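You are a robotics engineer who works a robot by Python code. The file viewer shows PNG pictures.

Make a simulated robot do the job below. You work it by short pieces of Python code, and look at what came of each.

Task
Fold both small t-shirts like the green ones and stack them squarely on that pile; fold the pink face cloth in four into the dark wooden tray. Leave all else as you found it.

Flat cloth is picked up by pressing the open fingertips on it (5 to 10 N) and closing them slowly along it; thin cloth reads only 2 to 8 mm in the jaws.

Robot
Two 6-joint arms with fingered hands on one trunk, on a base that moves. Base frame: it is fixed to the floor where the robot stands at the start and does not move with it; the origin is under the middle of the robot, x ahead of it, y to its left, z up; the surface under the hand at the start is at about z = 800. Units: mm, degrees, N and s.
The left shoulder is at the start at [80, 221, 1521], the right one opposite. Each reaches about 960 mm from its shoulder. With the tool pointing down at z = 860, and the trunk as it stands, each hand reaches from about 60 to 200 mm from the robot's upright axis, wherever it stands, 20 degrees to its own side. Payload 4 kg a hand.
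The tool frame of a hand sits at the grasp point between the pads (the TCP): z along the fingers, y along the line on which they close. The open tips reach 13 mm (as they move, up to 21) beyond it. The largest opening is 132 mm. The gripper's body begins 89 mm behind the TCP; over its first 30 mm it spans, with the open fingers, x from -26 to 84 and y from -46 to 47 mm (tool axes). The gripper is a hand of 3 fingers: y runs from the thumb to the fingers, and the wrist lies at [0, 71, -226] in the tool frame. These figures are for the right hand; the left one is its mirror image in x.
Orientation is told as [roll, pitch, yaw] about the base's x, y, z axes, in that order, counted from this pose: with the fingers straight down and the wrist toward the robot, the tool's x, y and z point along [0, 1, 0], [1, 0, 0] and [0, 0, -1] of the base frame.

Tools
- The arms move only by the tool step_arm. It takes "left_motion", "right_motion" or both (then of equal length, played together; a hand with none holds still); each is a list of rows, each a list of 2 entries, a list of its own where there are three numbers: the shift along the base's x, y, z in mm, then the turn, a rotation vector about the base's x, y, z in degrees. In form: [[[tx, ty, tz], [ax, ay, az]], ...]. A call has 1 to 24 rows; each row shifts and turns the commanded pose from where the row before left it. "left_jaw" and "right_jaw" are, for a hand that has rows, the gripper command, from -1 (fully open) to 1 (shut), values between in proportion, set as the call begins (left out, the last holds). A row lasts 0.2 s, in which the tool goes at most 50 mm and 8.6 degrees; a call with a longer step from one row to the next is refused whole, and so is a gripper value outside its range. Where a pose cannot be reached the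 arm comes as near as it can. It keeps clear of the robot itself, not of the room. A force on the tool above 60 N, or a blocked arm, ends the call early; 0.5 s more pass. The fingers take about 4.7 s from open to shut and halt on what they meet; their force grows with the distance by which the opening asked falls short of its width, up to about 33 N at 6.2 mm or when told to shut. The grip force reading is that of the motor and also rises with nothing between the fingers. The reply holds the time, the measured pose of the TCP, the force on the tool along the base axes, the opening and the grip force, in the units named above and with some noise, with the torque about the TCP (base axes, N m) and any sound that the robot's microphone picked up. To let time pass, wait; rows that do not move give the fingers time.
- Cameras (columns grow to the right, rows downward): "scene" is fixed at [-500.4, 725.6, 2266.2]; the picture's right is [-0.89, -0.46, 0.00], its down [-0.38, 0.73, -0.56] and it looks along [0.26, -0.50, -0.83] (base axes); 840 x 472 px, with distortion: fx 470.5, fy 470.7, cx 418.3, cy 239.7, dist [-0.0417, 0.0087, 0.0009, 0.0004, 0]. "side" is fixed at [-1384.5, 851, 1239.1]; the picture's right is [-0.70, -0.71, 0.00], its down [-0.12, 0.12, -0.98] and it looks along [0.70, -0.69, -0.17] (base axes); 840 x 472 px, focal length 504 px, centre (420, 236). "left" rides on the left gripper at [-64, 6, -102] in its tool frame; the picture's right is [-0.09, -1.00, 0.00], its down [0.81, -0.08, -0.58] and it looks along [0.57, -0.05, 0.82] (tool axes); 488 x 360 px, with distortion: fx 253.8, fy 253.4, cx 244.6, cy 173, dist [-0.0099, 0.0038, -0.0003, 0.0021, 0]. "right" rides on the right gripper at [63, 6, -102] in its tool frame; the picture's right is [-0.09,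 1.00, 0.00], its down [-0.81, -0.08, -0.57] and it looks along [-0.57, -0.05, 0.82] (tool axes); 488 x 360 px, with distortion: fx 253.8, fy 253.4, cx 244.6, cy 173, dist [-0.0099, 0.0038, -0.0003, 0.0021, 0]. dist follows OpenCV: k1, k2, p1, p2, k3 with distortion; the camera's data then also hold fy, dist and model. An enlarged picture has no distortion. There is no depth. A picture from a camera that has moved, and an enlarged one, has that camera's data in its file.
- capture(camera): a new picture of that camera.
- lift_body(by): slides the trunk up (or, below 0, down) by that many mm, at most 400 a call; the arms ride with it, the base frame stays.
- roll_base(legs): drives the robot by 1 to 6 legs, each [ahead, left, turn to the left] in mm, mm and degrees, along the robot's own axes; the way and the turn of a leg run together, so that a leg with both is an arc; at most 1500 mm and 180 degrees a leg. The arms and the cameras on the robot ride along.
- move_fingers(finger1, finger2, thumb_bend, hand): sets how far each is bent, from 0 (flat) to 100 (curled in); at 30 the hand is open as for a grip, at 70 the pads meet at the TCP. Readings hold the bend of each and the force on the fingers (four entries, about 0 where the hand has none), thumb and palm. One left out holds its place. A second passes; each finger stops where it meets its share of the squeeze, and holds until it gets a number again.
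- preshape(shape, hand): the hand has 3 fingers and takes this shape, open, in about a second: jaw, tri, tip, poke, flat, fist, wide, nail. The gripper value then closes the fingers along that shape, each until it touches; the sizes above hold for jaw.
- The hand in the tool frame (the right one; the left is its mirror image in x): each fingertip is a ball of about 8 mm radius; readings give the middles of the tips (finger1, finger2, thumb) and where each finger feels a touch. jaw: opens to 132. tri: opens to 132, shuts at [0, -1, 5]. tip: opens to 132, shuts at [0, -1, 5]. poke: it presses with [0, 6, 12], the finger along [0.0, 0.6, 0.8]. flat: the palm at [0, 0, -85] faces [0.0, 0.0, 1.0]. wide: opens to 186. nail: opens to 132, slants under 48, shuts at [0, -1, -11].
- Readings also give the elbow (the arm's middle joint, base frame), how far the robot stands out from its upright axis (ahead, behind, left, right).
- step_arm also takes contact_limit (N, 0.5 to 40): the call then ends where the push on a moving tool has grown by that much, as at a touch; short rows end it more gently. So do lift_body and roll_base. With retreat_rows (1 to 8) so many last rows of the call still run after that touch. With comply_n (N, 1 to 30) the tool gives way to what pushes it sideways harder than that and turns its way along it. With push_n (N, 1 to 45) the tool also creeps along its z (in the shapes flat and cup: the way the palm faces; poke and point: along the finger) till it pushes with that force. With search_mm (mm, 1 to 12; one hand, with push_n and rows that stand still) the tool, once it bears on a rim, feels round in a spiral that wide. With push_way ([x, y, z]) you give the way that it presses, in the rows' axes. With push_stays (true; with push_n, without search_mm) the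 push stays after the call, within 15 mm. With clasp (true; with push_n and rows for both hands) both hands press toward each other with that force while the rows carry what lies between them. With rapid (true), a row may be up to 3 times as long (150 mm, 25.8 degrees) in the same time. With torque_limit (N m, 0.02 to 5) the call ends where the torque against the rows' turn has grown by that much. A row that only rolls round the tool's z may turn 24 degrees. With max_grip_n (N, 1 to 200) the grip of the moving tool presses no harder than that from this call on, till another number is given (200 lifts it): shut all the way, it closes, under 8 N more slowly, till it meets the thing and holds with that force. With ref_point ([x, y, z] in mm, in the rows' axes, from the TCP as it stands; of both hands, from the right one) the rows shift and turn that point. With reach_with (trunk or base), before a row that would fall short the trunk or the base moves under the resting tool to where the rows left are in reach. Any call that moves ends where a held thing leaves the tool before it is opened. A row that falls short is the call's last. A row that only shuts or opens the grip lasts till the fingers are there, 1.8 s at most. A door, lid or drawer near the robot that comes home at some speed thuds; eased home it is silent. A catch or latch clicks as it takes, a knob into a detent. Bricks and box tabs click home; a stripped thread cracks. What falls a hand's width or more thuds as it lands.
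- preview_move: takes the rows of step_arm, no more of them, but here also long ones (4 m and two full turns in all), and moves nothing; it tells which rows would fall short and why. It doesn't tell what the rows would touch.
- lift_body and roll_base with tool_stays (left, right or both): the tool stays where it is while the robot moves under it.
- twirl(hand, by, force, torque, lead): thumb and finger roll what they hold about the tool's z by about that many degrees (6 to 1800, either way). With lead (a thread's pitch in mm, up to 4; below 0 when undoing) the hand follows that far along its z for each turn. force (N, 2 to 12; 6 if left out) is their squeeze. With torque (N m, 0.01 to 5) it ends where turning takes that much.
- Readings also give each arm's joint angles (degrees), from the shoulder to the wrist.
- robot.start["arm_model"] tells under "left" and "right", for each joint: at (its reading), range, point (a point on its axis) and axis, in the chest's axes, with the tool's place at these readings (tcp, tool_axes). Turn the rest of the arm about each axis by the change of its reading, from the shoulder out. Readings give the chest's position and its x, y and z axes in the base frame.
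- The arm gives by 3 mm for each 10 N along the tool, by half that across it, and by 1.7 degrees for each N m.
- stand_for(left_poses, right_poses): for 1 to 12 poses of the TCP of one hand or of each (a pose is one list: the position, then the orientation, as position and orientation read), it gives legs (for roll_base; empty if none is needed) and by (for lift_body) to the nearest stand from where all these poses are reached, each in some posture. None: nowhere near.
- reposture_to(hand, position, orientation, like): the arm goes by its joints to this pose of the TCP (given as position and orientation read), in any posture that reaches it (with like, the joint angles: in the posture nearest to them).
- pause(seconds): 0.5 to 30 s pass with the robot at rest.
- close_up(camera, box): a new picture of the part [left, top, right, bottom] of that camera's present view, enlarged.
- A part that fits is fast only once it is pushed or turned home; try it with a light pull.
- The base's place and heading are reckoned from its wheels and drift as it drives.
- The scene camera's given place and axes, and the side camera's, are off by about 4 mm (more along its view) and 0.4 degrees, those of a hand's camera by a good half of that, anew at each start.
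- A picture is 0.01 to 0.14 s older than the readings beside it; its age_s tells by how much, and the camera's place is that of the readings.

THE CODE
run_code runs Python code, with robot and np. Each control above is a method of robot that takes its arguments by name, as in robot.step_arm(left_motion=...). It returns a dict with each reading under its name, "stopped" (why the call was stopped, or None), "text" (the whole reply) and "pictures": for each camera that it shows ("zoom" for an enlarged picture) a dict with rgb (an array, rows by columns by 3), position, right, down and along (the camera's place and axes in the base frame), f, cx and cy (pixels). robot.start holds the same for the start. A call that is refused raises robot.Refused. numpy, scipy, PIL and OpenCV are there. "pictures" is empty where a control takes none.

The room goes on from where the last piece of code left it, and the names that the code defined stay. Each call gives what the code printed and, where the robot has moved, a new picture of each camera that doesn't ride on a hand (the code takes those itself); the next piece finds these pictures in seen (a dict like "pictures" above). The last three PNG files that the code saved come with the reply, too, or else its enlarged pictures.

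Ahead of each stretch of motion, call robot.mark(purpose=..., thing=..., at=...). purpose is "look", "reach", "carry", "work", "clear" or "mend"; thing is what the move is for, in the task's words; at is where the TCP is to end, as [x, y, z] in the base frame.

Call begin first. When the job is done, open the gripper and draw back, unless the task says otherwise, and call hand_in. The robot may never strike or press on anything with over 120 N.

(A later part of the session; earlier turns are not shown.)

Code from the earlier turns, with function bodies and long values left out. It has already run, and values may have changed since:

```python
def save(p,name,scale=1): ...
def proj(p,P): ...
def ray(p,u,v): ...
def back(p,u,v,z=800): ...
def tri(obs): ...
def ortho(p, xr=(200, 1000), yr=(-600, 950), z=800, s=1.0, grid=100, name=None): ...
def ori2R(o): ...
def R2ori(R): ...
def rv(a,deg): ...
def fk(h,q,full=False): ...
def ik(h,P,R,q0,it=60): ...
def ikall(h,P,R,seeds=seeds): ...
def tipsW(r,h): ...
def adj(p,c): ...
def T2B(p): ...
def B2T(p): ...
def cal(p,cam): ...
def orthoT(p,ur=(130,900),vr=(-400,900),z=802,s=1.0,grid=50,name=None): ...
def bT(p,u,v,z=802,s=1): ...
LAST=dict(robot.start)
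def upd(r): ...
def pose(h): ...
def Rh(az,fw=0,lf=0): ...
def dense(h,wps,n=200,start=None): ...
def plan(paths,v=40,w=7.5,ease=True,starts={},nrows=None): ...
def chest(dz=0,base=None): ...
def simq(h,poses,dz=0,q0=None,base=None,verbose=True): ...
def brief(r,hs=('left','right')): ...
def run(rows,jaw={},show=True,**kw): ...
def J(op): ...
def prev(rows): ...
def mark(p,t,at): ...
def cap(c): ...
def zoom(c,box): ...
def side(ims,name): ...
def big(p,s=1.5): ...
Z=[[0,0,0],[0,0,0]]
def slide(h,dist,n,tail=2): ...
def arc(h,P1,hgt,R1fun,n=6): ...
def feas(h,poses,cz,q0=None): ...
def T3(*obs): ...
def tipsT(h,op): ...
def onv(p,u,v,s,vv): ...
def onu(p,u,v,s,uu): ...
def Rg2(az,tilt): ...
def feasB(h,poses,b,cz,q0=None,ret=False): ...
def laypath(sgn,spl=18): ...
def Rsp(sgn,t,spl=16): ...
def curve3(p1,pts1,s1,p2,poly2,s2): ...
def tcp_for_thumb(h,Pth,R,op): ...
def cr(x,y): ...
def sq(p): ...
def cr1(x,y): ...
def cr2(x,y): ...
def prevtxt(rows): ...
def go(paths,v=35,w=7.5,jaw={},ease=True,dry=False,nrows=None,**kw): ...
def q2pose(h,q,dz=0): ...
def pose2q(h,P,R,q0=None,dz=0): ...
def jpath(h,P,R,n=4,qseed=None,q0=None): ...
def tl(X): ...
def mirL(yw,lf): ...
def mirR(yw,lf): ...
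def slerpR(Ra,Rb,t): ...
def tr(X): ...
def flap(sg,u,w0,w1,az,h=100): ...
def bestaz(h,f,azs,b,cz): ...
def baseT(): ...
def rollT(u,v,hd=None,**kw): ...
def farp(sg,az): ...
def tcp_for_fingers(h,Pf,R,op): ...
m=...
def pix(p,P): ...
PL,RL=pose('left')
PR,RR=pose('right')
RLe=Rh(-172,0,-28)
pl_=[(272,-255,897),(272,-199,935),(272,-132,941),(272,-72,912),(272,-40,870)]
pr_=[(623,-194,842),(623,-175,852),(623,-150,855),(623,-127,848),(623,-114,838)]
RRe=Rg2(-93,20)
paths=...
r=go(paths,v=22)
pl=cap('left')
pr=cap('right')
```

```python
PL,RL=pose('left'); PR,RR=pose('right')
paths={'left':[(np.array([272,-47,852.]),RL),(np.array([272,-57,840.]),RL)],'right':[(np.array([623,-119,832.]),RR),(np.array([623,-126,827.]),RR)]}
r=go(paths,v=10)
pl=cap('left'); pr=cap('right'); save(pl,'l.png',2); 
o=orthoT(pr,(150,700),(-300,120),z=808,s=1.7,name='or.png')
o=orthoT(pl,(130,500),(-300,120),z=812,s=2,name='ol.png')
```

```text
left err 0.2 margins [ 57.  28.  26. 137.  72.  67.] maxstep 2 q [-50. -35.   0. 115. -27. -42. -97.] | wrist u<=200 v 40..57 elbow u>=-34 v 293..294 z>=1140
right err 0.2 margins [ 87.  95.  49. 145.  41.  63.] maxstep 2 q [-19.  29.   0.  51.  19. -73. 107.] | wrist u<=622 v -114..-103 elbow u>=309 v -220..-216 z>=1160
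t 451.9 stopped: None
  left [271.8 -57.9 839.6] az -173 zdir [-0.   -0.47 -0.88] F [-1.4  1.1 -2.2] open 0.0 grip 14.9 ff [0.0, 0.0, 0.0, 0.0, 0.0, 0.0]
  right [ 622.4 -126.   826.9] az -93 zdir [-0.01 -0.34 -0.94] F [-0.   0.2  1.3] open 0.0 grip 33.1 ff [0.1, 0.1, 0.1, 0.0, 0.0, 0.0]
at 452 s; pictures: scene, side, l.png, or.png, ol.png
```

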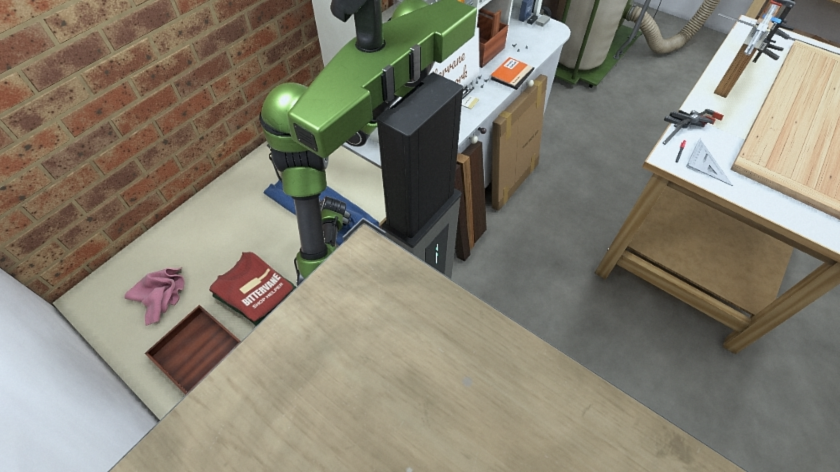

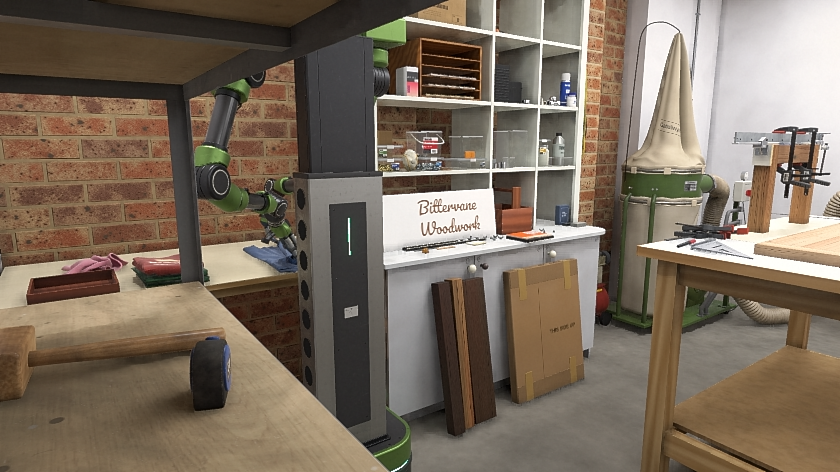

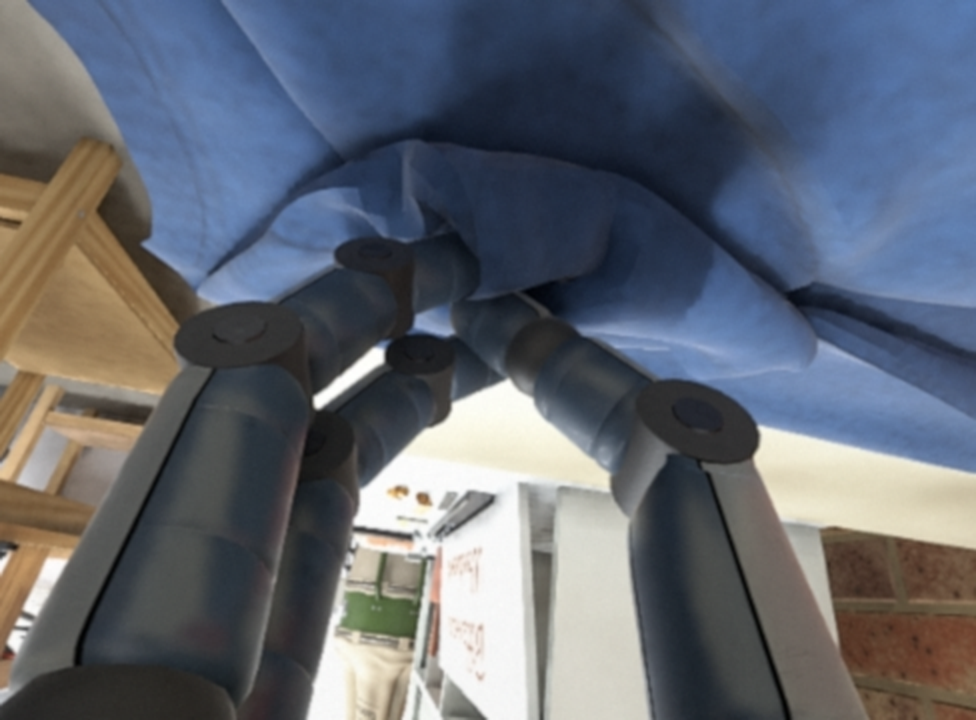

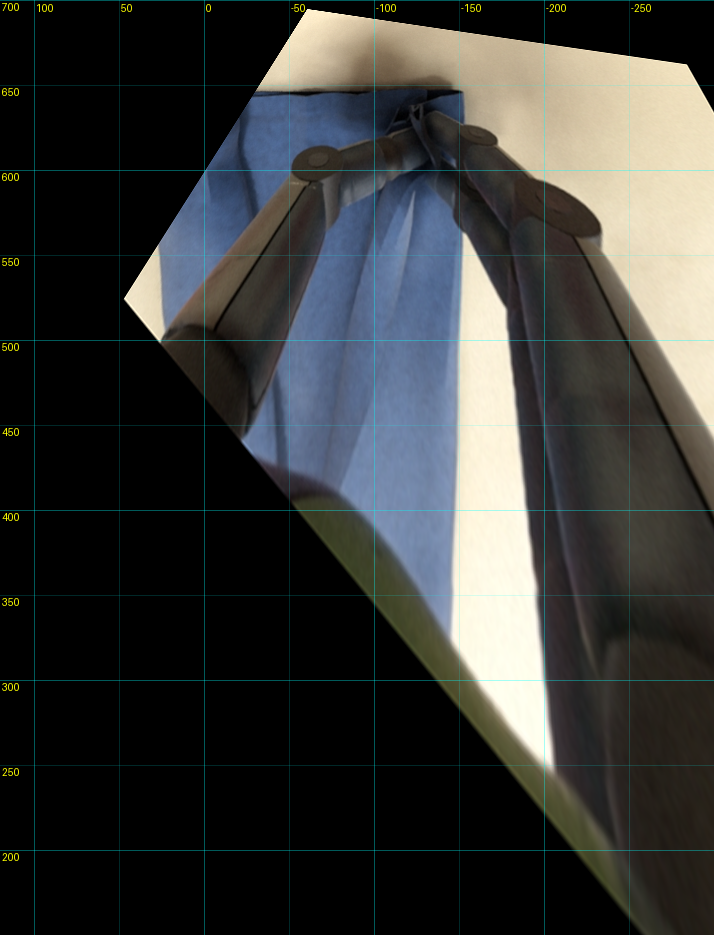

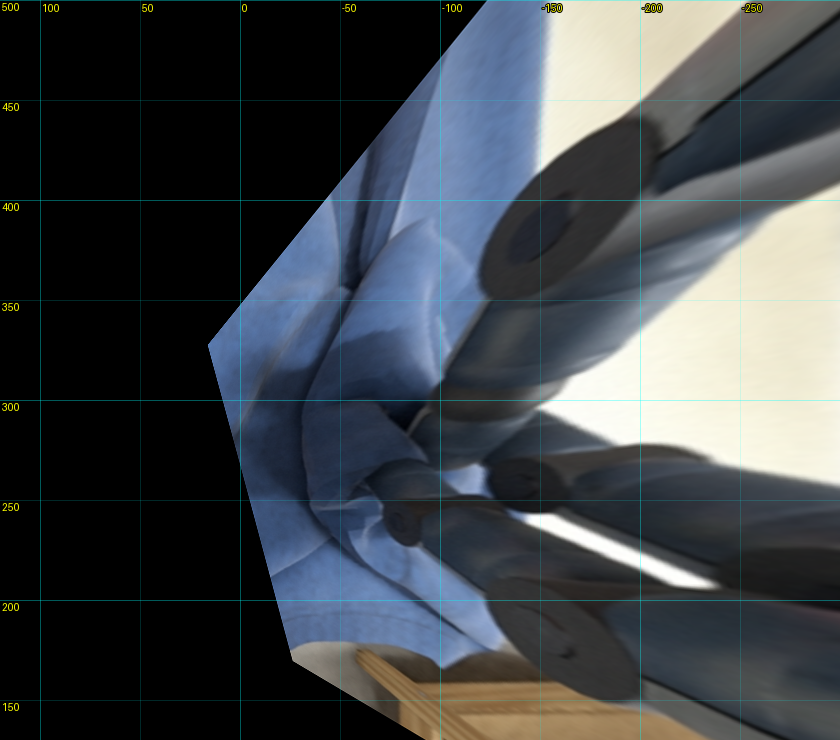

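```python
zs=zoom('scene',[250,165,400,265]); save(zs,'zs.png',1)
o=orthoT(zs,(130,700),(-300,120),z=808,s=1.7,name='os.png')
zd=zoom('side',[215,225,305,285]); save(zd,'zd.png',1)
```

```text
at 455 s; pictures: zs.png, os.png, zd.png
```

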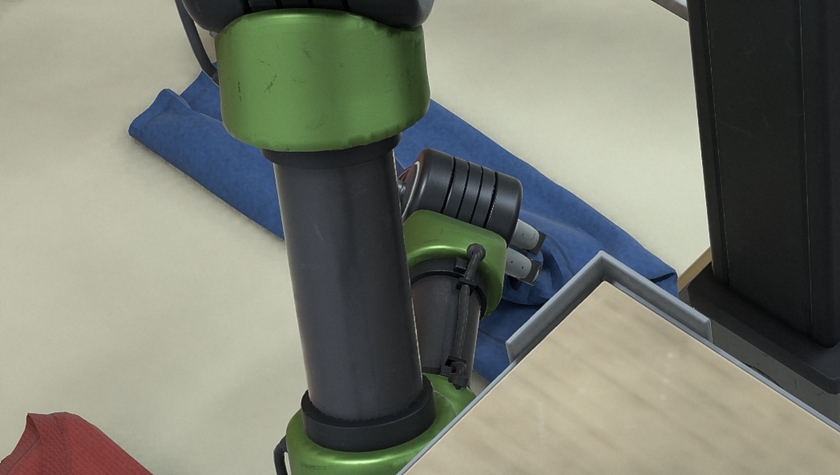

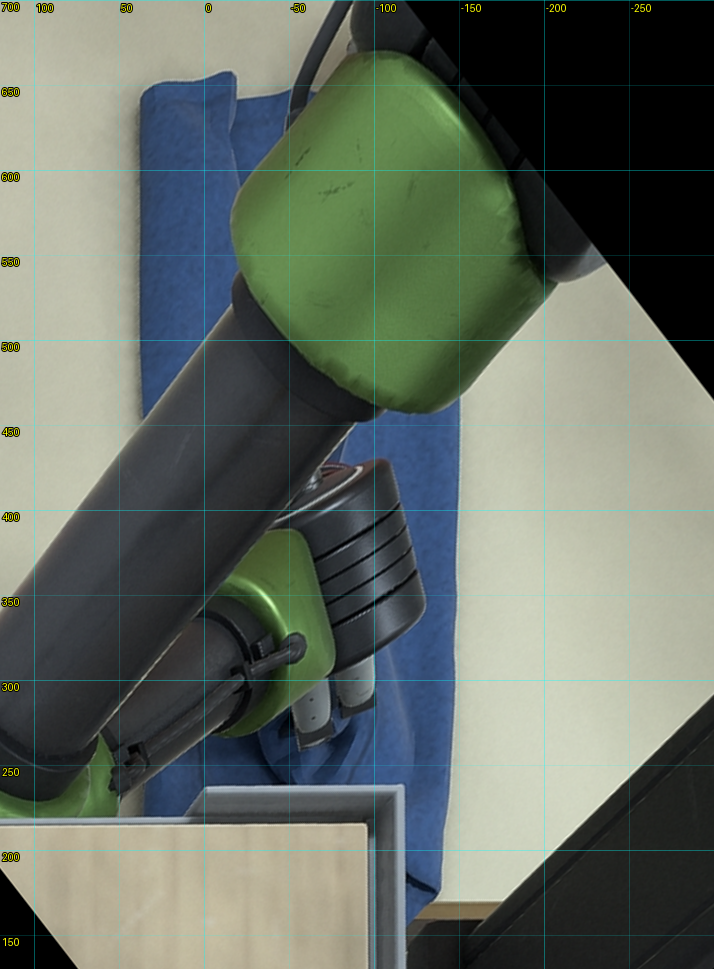

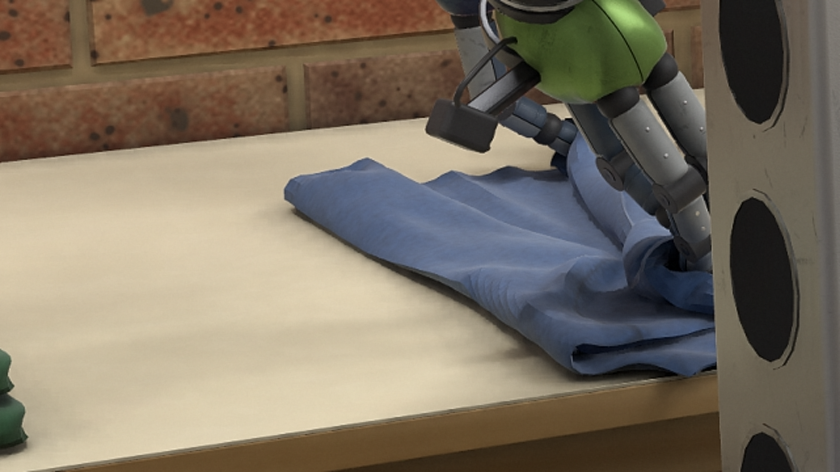

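```python
mark('clear','blue t-shirt right flap',[272,-50,925])
r=run({'left':[Z],'right':[Z]},jaw={'left':J(30),'right':J(22)})
PL,RL=pose('left'); PR,RR=pose('right')
paths={'left':[(PL+[0,6,22],RL),(PL+[0,12,90],RL)],'right':[(PR+[0,3,22],RR),(PR+[0,6,90],RR)]}
r=go(paths,v=22)
pl=cap('left'); pr=cap('right'); save(pl,'l.png',2); 
o=orthoT(pr,(150,700),(-300,120),z=808,s=1.7,name='or.png')
zd=zoom('side',[215,225,305,285]); save(zd,'zd.png',1)
```

```text
t 456.5 stopped: None
  left [271.8 -57.8 839.5] az -173 zdir [-0.   -0.47 -0.88] F [-1.6  0.9 -2. ] open 31.6 grip 0.1 ff [0.1, 0.0, 0.0, 0.0, 0.0, 0.1]
  right [ 622.5 -126.1  826.8] az -93 zdir [-0.01 -0.34 -0.94] F [0.2 0.5 0.9] open 22.9 grip 0.0 ff [0.0, 0.0, 0.0, 0.1, 0.0, 0.1]
left err 0.4 margins [ 58.  27.  15. 138.  62.  63.] maxstep 4 q [ -46.  -39.    0.  132.  -19.  -53. -109.] | wrist u<=202 v 42..51 elbow u>=-34 v 293..300 z>=1142
right err 0.1 margins [ 88.  93.  51. 145.  27.  59.] maxstep 4 q [-19.  27.   0.  70.  18. -88. 113.] | wrist u<=621 v -113..-108 elbow u>=297 v -222..-221 z>=1152
t 458.2 stopped: None
  left [271.3 -45.1 929.7] az -173 zdir [-0.   -0.47 -0.88] F [-1.5  0.4 -2.6] open 31.5 grip 0.0 ff [0.0, 0.0, 0.0, 0.1, 0.0, 0.0]
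  right [ 622.4 -120.2  916.6] az -93 zdir [-0.01 -0.34 -0.94] F [-0.1 -0.   0.1] open 22.3 grip 0.1 ff [0.0, 0.0, 0.0, 0.1, 0.0, 0.1]
at 458 s; pictures: scene, side, l.png, or.png, zd.png
```

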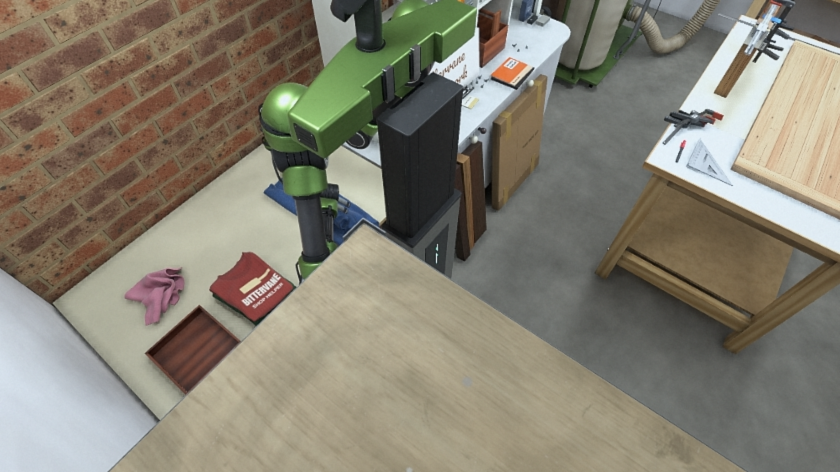

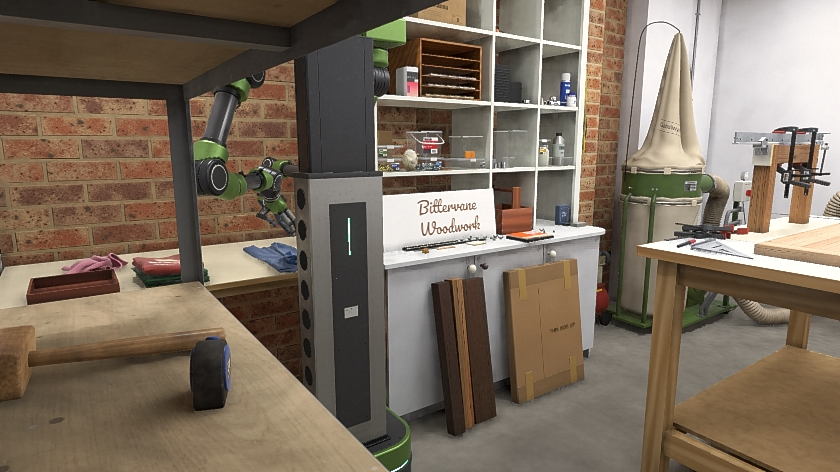

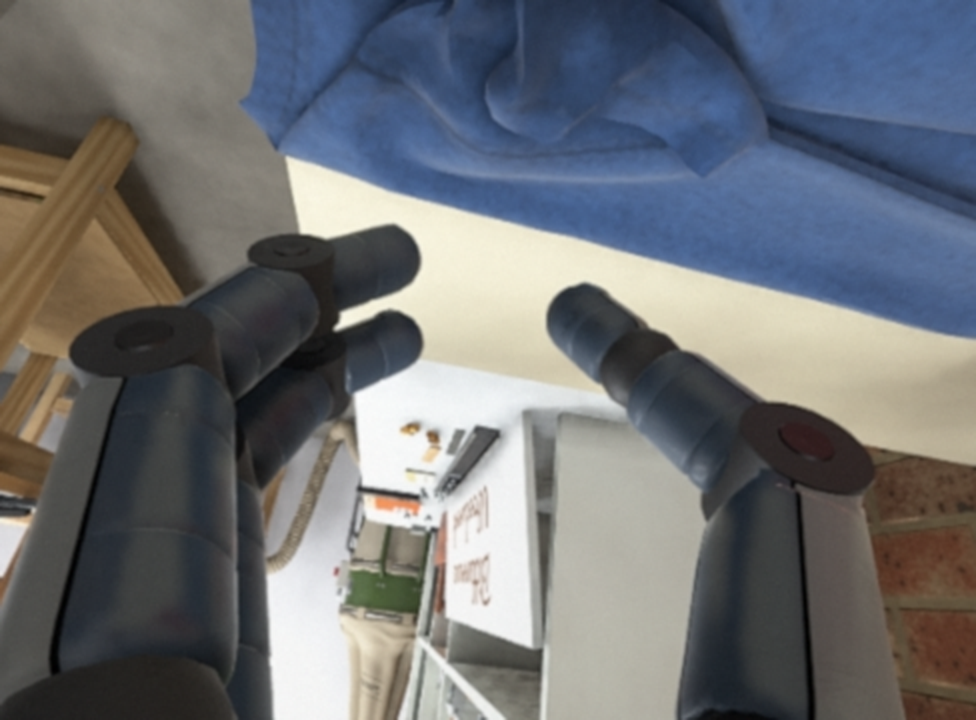

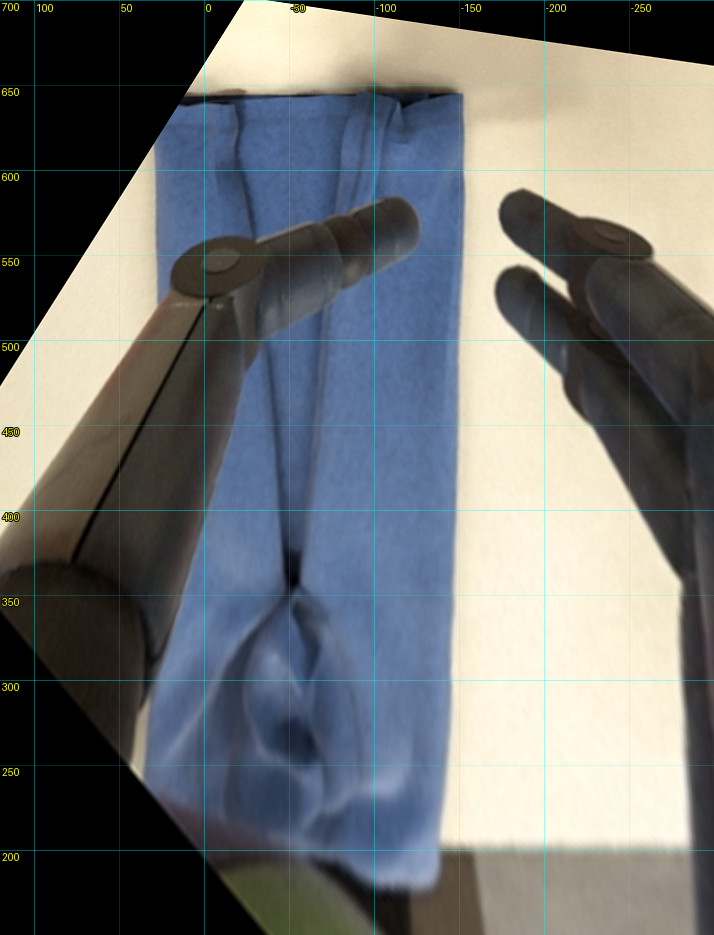

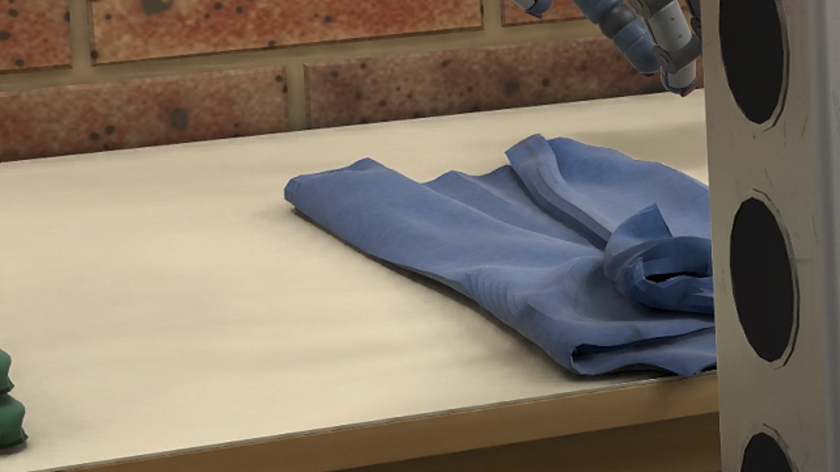

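```python
for s in (1,-1): print(s, np.round(Rsp(s,50),2).T.tolist())
print(LAST['left_joint angles'] if 'left_joint angles' in LAST else list(LAST.keys()))
import dis
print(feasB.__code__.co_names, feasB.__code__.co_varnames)
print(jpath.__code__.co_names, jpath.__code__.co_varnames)
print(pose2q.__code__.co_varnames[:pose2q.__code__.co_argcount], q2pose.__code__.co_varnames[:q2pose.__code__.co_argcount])
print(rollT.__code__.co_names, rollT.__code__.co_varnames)
```

```text
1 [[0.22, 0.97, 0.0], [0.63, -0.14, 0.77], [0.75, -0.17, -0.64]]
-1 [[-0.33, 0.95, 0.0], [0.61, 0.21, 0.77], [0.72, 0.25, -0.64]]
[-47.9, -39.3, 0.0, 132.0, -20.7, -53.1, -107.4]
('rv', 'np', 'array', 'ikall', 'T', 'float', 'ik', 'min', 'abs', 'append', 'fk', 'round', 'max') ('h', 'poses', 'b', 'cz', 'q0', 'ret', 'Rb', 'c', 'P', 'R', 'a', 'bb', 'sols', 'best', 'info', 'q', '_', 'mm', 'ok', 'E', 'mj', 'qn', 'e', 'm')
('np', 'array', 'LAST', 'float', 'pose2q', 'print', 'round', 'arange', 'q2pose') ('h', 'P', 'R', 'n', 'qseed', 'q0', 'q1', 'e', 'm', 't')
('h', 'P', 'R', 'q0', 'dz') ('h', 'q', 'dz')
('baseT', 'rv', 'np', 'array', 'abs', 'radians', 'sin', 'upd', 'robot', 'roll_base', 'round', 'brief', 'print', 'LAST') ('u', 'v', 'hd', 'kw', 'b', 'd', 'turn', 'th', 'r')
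at 458 s; pictures: none, as the robot has not moved
```

```python
zz_=np.array([0,0,1.])
def Rs(h,t,spl=16):
    return rv(zz_,-spl if h=='left' else spl)@Rh(0,t,0)
print(np.round(Rs('left',50),2).T)
VL,VR=12,-116
def foldposes(h):
    v=VL if h=='left' else VR
    return [(np.array([175,v,830.]),Rs(h,50)),(np.array([160,v,803.]),Rs(h,50)),(np.array([110,v,900.]),Rs(h,55)),(np.array([115,v,1030.]),Rs(h,55)),
            (np.array([220,v,1005.]),Rs(h,45)),(np.array([310,v,925.]),Rs(h,35)),(np.array([345,v,845.]),Rs(h,28))]
for bu in (-380,-330,-280,-230):
  for cz in (1400,1470,1540):
    print(bu,cz,feasB('left',foldposes('left'),(bu,-52,0),cz),feasB('right',foldposes('right'),(bu,-52,0),cz))
```

```text
[[ 0.28  0.96  0.  ]
 [ 0.62 -0.18  0.77]
 [ 0.74 -0.21 -0.64]]
-380 1400 None None
-380 1470 None None
-380 1540 None None
-330 1400 None None
-330 1470 3.9501782751518704 3.932417399448667
-330 1540 None None
-280 1400 None None
-280 1470 1.9580637171287378 2.0220301230580446
-280 1540 12.338801338079648 12.391717428262936
-230 1400 None None
-230 1470 -2.251197025546304 -2.1808469855681665
-230 1540 8.604132913463815 8.660906292987448
at 458 s; pictures: none, as the robot has not moved
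```

```python
print(feasB('left',foldposes('left'),(-280,-52,0),1540,ret=True))
def foldposes(h,spl=16,te=28):
    v=VL if h=='left' else VR
    return [(np.array([175,v,830.]),Rs(h,50,spl)),(np.array([160,v,803.]),Rs(h,50,spl)),(np.array([110,v,900.]),Rs(h,55,spl)),(np.array([115,v,1030.]),Rs(h,60,spl)),
            (np.array([220,v,1005.]),Rs(h,50,spl)),(np.array([310,v,925.]),Rs(h,38,spl)),(np.array([345,v,845.]),Rs(h,te,spl))]
for spl in (16,24):
 for bu in (-300,-260,-220):
  print(spl,bu,[ (cz,None if (m:=feasB('left',foldposes('left',spl),(bu,-52,0),cz)) is None else round(m)) for cz in (1470,1500,1530,1560,1580)])
```

```text
(np.float64(12.338801338079648), (array([-16.,  28.,   0.,  41.,   0., -82.,   0.]), array([-308.,  109., 1164.]), array([   6.,  243., 1230.])))
16 -300 [(1470, 4), (1500, 8), (1530, 10), (1560, None), (1580, None)]
16 -260 [(1470, 0), (1500, 5), (1530, 10), (1560, 15), (1580, 5)]
16 -220 [(1470, -2), (1500, 2), (1530, 7), (1560, 13), (1580, 16)]
24 -300 [(1470, 4), (1500, 8), (1530, 9), (1560, None), (1580, None)]
24 -260 [(1470, 0), (1500, 4), (1530, 9), (1560, 14), (1580, 5)]
24 -220 [(1470, -3), (1500, 2), (1530, 7), (1560, 12), (1580, 15)]
at 458 s; pictures: none, as the robot has not moved
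```

```python
mark('reach','blue t-shirt shoulders',[175,12,850])
r=robot.lift_body(by=85); upd(r)
r=rollT(-260,-52,0)
print(baseT(), LAST['chest position'])
zs=zoom('scene',[250,165,400,265]); 
o=orthoT(zs,(130,700),(-300,120),z=808,s=1.7,name='os.png')
zd=zoom('side',[215,225,325,295]); save(zd,'zd.png',1)
```

```text
t 462.4 stopped: None
  left [ -19.4  -28.1 1015. ] az -173 zdir [-0.   -0.47 -0.88] F [-1.6  0.6 -2.3] open 31.5 grip 0.1 ff [0.0, 0.0, 0.0, 0.0, 0.0, 0.0]
  right [ 331.6 -103.6 1002.5] az -93 zdir [-0.01 -0.34 -0.94] F [ 0.1 -0.1  0.6] open 22.3 grip 0.0 ff [0.0, 0.0, 0.1, 0.0, 0.0, 0.0]
base [-2.621e+02 -5.160e+01  1.000e-01] chest z 1555.3
[-2.62121815e+02 -5.16009093e+01  1.00000000e-01] [-264.4, -4.5, 1555.3]
at 462 s; pictures: scene, side, os.png, zd.png
```

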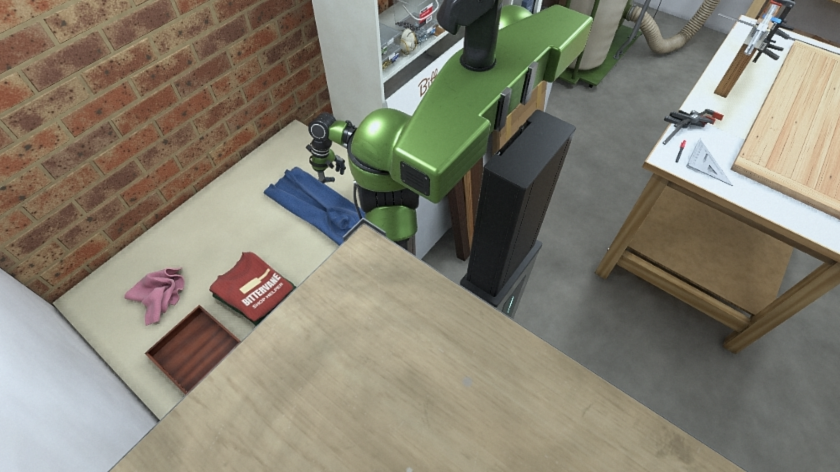

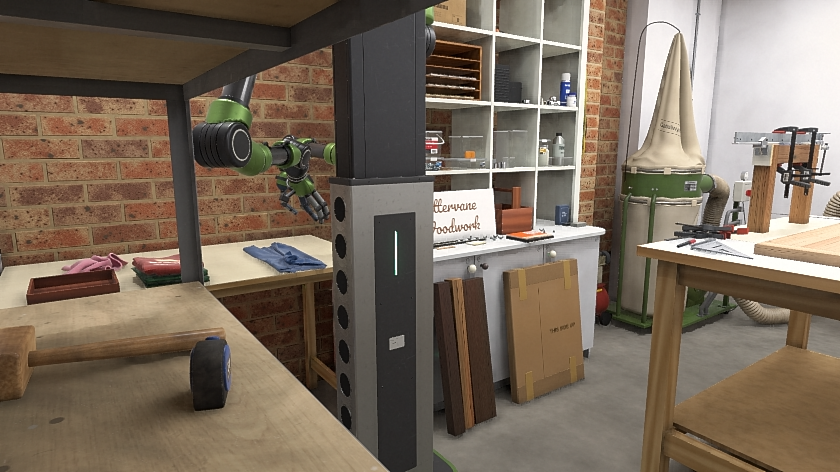

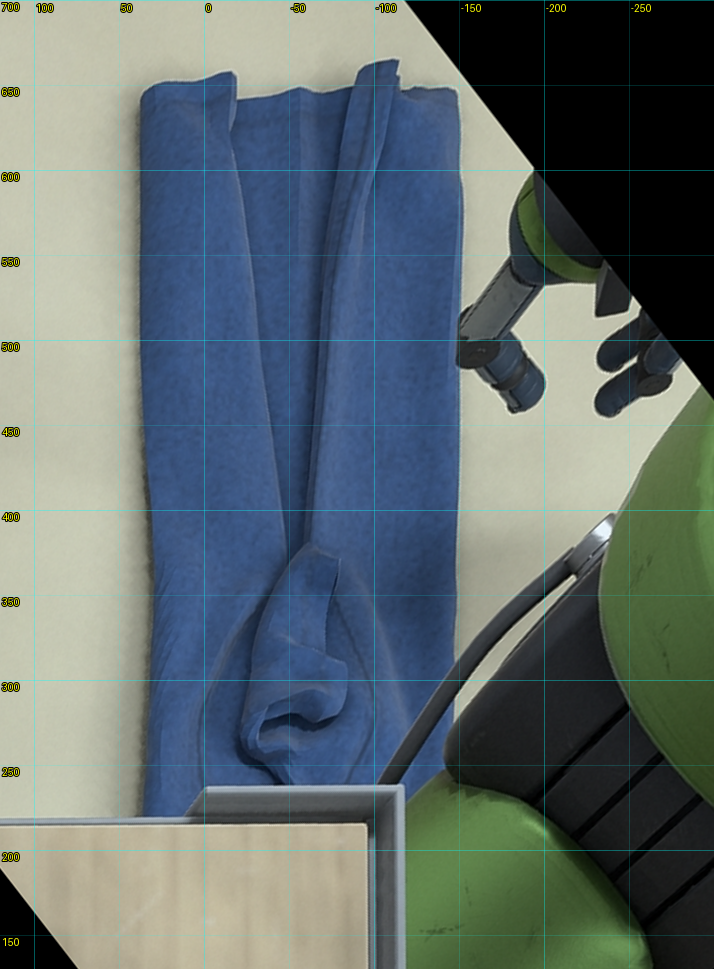

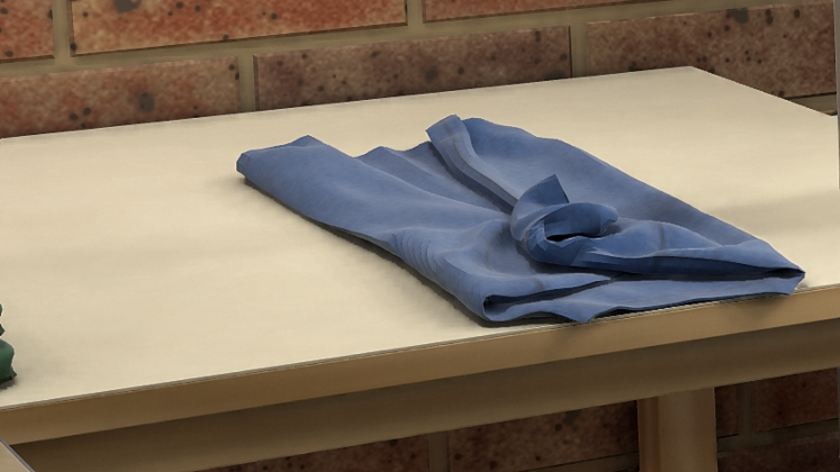

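```python
PLh=np.array([160,14,872.]); PRh=np.array([160,-116,872.])
wl=jpath('left',PLh,Rs('left',50),n=5,qseed=[-16,28,0,41,0,-82,0])
wr=jpath('right',PRh,Rs('right',50),n=5,qseed=[16,28,0,41,0,-82,0])
for a,b in zip(wl,wr): print(np.round(a[0]),np.round(a[1][:,2],2),'|',np.round(b[0]),np.round(b[1][:,2],2), round(np.linalg.norm(a[0]-b[0])))
paths={'left':wl,'right':wr}
go(paths,v=40,w=8,dry=True)
```

```text
jpath left [ -48.  -39.    0.  132.  -21.  -53. -107.] -> [-29. -17.   0.  94.  -2. -67.  13.] err 0.0
jpath right [-19.  26.   0.  71.  18. -89. 113.] -> [-29. -17.   0.  94.  -2. -67.  13.] err 0.0
[ -1. -56. 991.] [ 0.05 -0.65 -0.76] | [ 313. -117.  959.] [ 0.24 -0.38 -0.9 ] 321
[ 39. -69. 968.] [ 0.22 -0.74 -0.64] | [ 291. -124.  925.] [ 0.46 -0.33 -0.82] 261
[ 88. -61. 942.] [ 0.44 -0.69 -0.57] | [ 259. -124.  901.] [ 0.64 -0.2  -0.74] 188
[132. -31. 909.] [ 0.65 -0.5  -0.58] | [ 216. -120.  884.] [ 0.74 -0.01 -0.68] 125
[160.  14. 872.] [ 0.74 -0.21 -0.64] | [ 160. -116.  872.] [ 0.74  0.21 -0.64] 130
left err 0.3 margins [ 60.  28.  16. 144.  48.  67.] maxstep 8 q [-29. -17.   0.  94.  -2. -67.  13.] | wrist u<=37 v 45..67 elbow u>=-322 v 204..316 z>=1185
right err 0.5 margins [ 78.  49.  53. 146.  27.  62.] maxstep 5 q [-29. -17.   0.  94.  -2. -67.  13.] | wrist u<=323 v -151..-92 elbow u>=-247 v -306..-207 z>=1178
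ok 20 rows
at 462 s; pictures: scene, side
```

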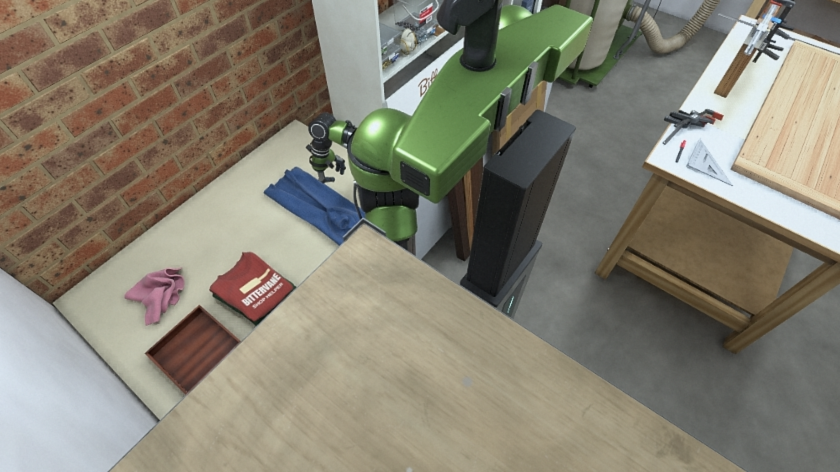

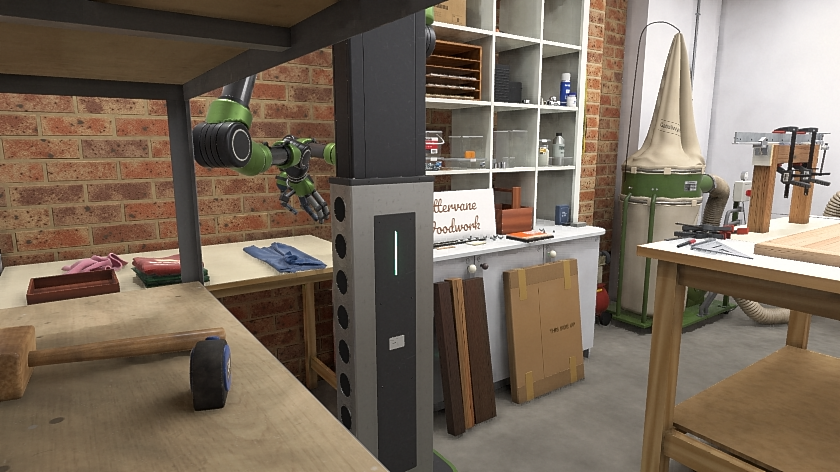

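```python
dl=[(0,30,0),(0,65,0),(0,75,0),(0,55,0),(0,0,0)]
dr=[(-10,-10,15),(-20,-20,30),(-25,-25,35),(-20,-18,25),(0,0,0)]
paths={'left':[(p+np.array(d),R) for (p,R),d in zip(wl,dl)],'right':[(p+np.array(d),R) for (p,R),d in zip(wr,dr)]}
r=go(paths,v=40,w=8,jaw={'left':J(56),'right':J(56)})
pl=cap('left'); pr=cap('right'); save(pl,'l.png',2); save(pr,'r.png',2)
o1=orthoT(pl,(100,320),(-200,80),z=803,s=2.5); o2=orthoT(pr,(100,320),(-200,80),z=803,s=2.5)
side([o1,o2],'o.png')
```

```text
left err 0.4 margins [ 62.  27.  16. 145.  48.  66.] maxstep 10 q [-29. -17.   0.  94.  -2. -67.  13.] | wrist u<=37 v 49..122 elbow u>=-358 v 204..315 z>=1185
right err 0.2 margins [ 78.  49.  49. 146.  26.  62.] maxstep 6 q [-29. -17.   0.  94.  -2. -67.  13.] | wrist u<=322 v -151..-93 elbow u>=-247 v -306..-207 z>=1178
t 467.7 stopped: None
  left [161.7  13.4 871.6] az -16 zdir [ 0.74 -0.21 -0.64] F [-1.1  0.3 -1.1] open 55.6 grip 0.0 ff [0.0, 0.1, 0.0, 0.0, 0.0, 0.0]
  right [ 161.  -116.2  870.8] az 16 zdir [ 0.74  0.21 -0.64] F [-0.9 -0.4 -0.7] open 55.9 grip 0.1 ff [0.0, 0.0, 0.0, 0.0, 0.0, 0.1]
at 468 s; pictures: scene, side, l.png, r.png, o.png
```

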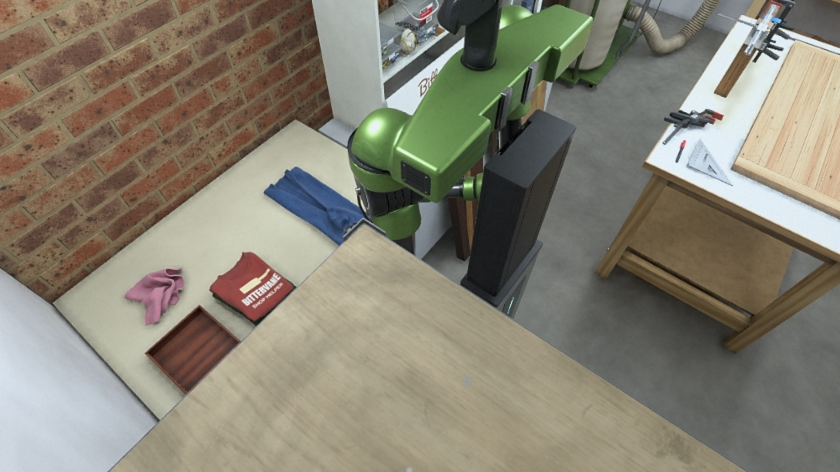

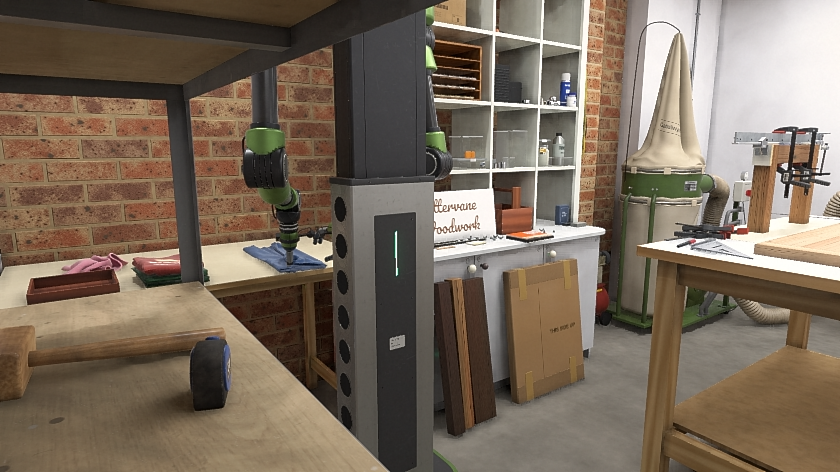

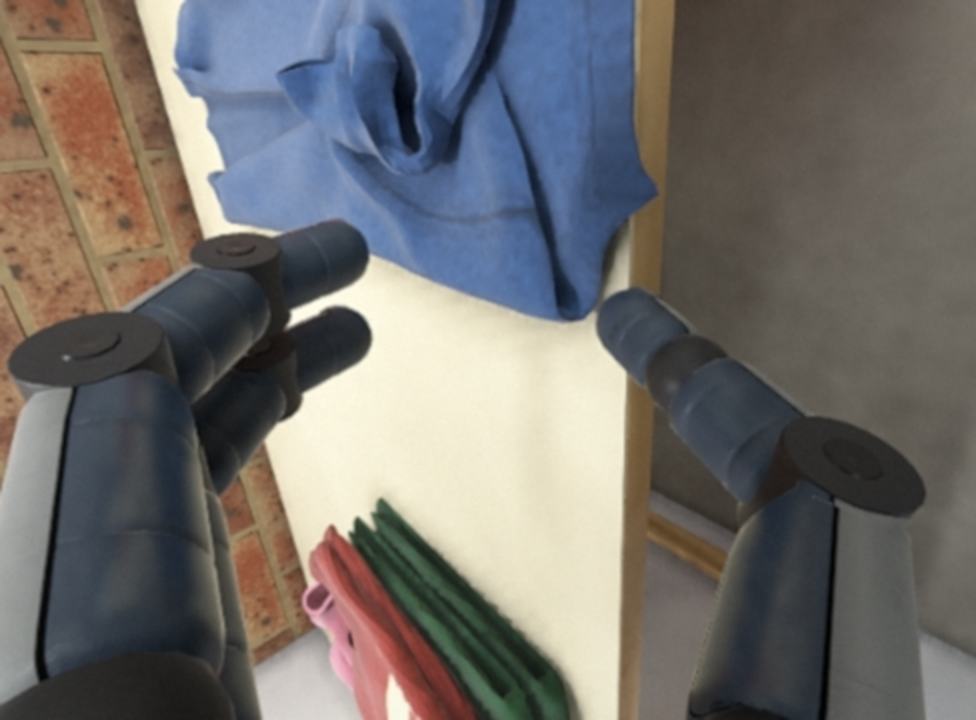

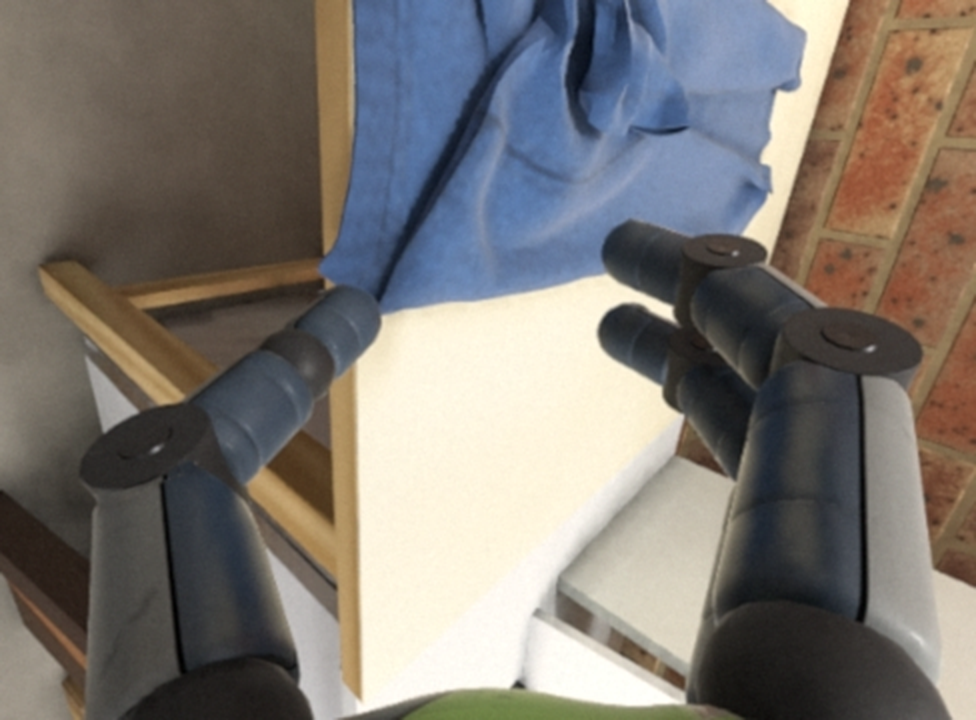

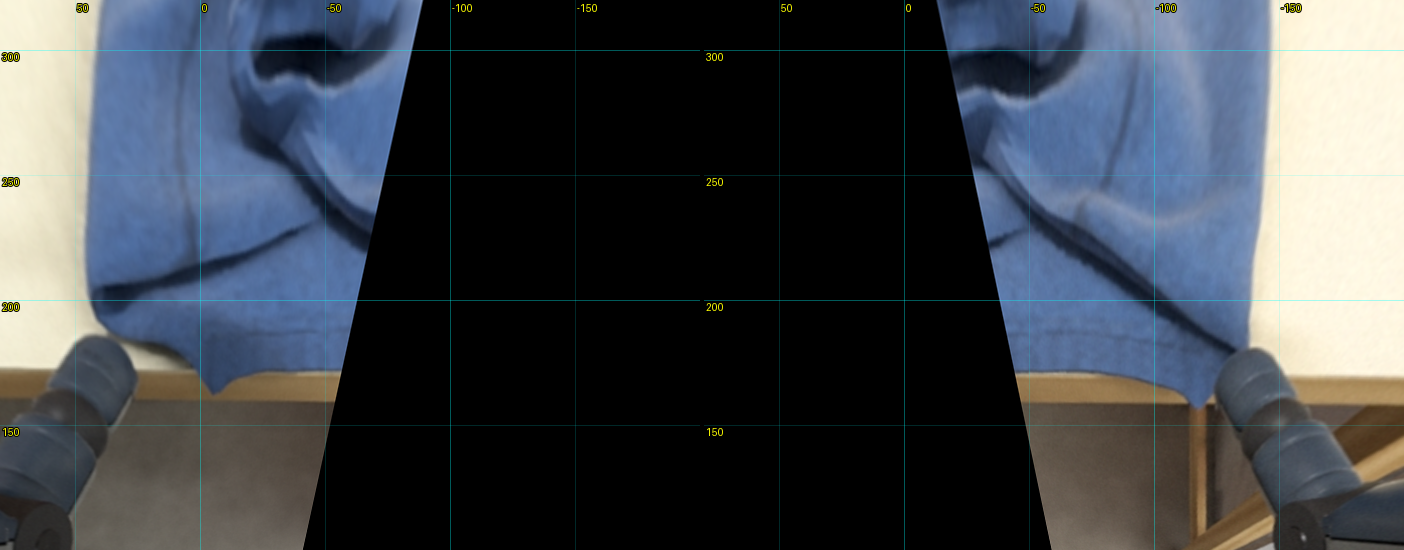

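```python
RsL=Rs('left',42); RsR=Rs('right',42)
FL=np.array([209,17,822.]); FR=np.array([204,-113,822.])
PLg=tcp_for_fingers('left',FL,RsL,56); PRg=tcp_for_fingers('right',FR,RsR,56)
for P,R,h in ((PLg,RsL,'left'),(PRg,RsR,'right')): print(np.round(P),np.round([P+R@k for k in tipsT(h,56)]).tolist())
paths={'left':[(PLg+[-6,0,30],slerpR(pose('left')[1],RsL,0.7)),(PLg,RsL)],'right':[(PRg+[-6,0,30],slerpR(pose('right')[1],RsR,0.7)),(PRg,RsR)]}
r=go(paths,v=20)
r=run({'left':[Z]*3,'right':[Z]*3},push_n=3.5,push_way=[0,0,-1])
for h in ('left','right'):
    P,R=pose(h); print(np.round([P+R@np.array(k) for k in LAST[h+'_fingertips']],1).tolist())
pl=cap('left'); pr=cap('right'); side([pl['rgb'],pr['rgb']],'o.png') if False else None
save(pl,'l.png',2); save(pr,'r.png',2)
```

```text
[180.  25. 802.] [[212.0, 29.0, 822.0], [206.0, 5.0, 822.0], [157.0, 32.0, 774.0]]
[ 175. -121.  802.] [[201.0, -101.0, 822.0], [207.0, -125.0, 822.0], [152.0, -128.0, 774.0]]
left err 0.4 margins [ 80.  50.  55. 162.  47. 161.] maxstep 5 q [-23.  -7.   0.  76.  -0. -66.   7.] | wrist u<=85 v 51..55 elbow u>=-241 v 172..198 z>=1179
right err 0.3 margins [ 79.  50.  55. 162.  47. 159.] maxstep 5 q [-25.  -8.   0.  76.  -0. -66.   9.] | wrist u<=80 v -152..-148 elbow u>=-240 v -303..-278 z>=1178
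t 469.2 stopped: None
  left [180.1  25.4 801.9] az -16 zdir [ 0.64 -0.18 -0.74] F [-0.9  0.3 -0.7] open 55.6 grip 0.1 ff [0.0, 0.1, 0.0, 0.0, 0.0, 0.0]
  right [ 176.1 -121.4  802.3] az 16 zdir [ 0.64  0.18 -0.74] F [-0.7  0.1  0.3] open 55.9 grip 0.2 ff [0.0, 0.1, 0.0, 0.2, 0.0, 0.0]
t 470.4 stopped: None
  left [180.5  25.  798.1] az -16 zdir [ 0.64 -0.18 -0.74] F [-0.4  0.4 -0.7] open 55.6 grip 0.1 ff [0.0, 0.1, 0.1, 0.1, 0.0, 0.0]
  right [ 176.4 -121.3  798.9] az 16 zdir [ 0.64  0.18 -0.74] F [-0.7  0.4  0.2] open 55.9 grip 0.0 ff [0.0, 0.0, 0.1, 0.1, 0.1, 0.0]
[[205.3, 5.2, 817.9], [213.5, 28.4, 817.5], [156.6, 32.2, 770.1]]
[[201.4, -101.2, 819.8], [208.6, -124.5, 818.8], [152.8, -128.4, 771.2]]
at 470 s; pictures: scene, side, l.png, r.png
```

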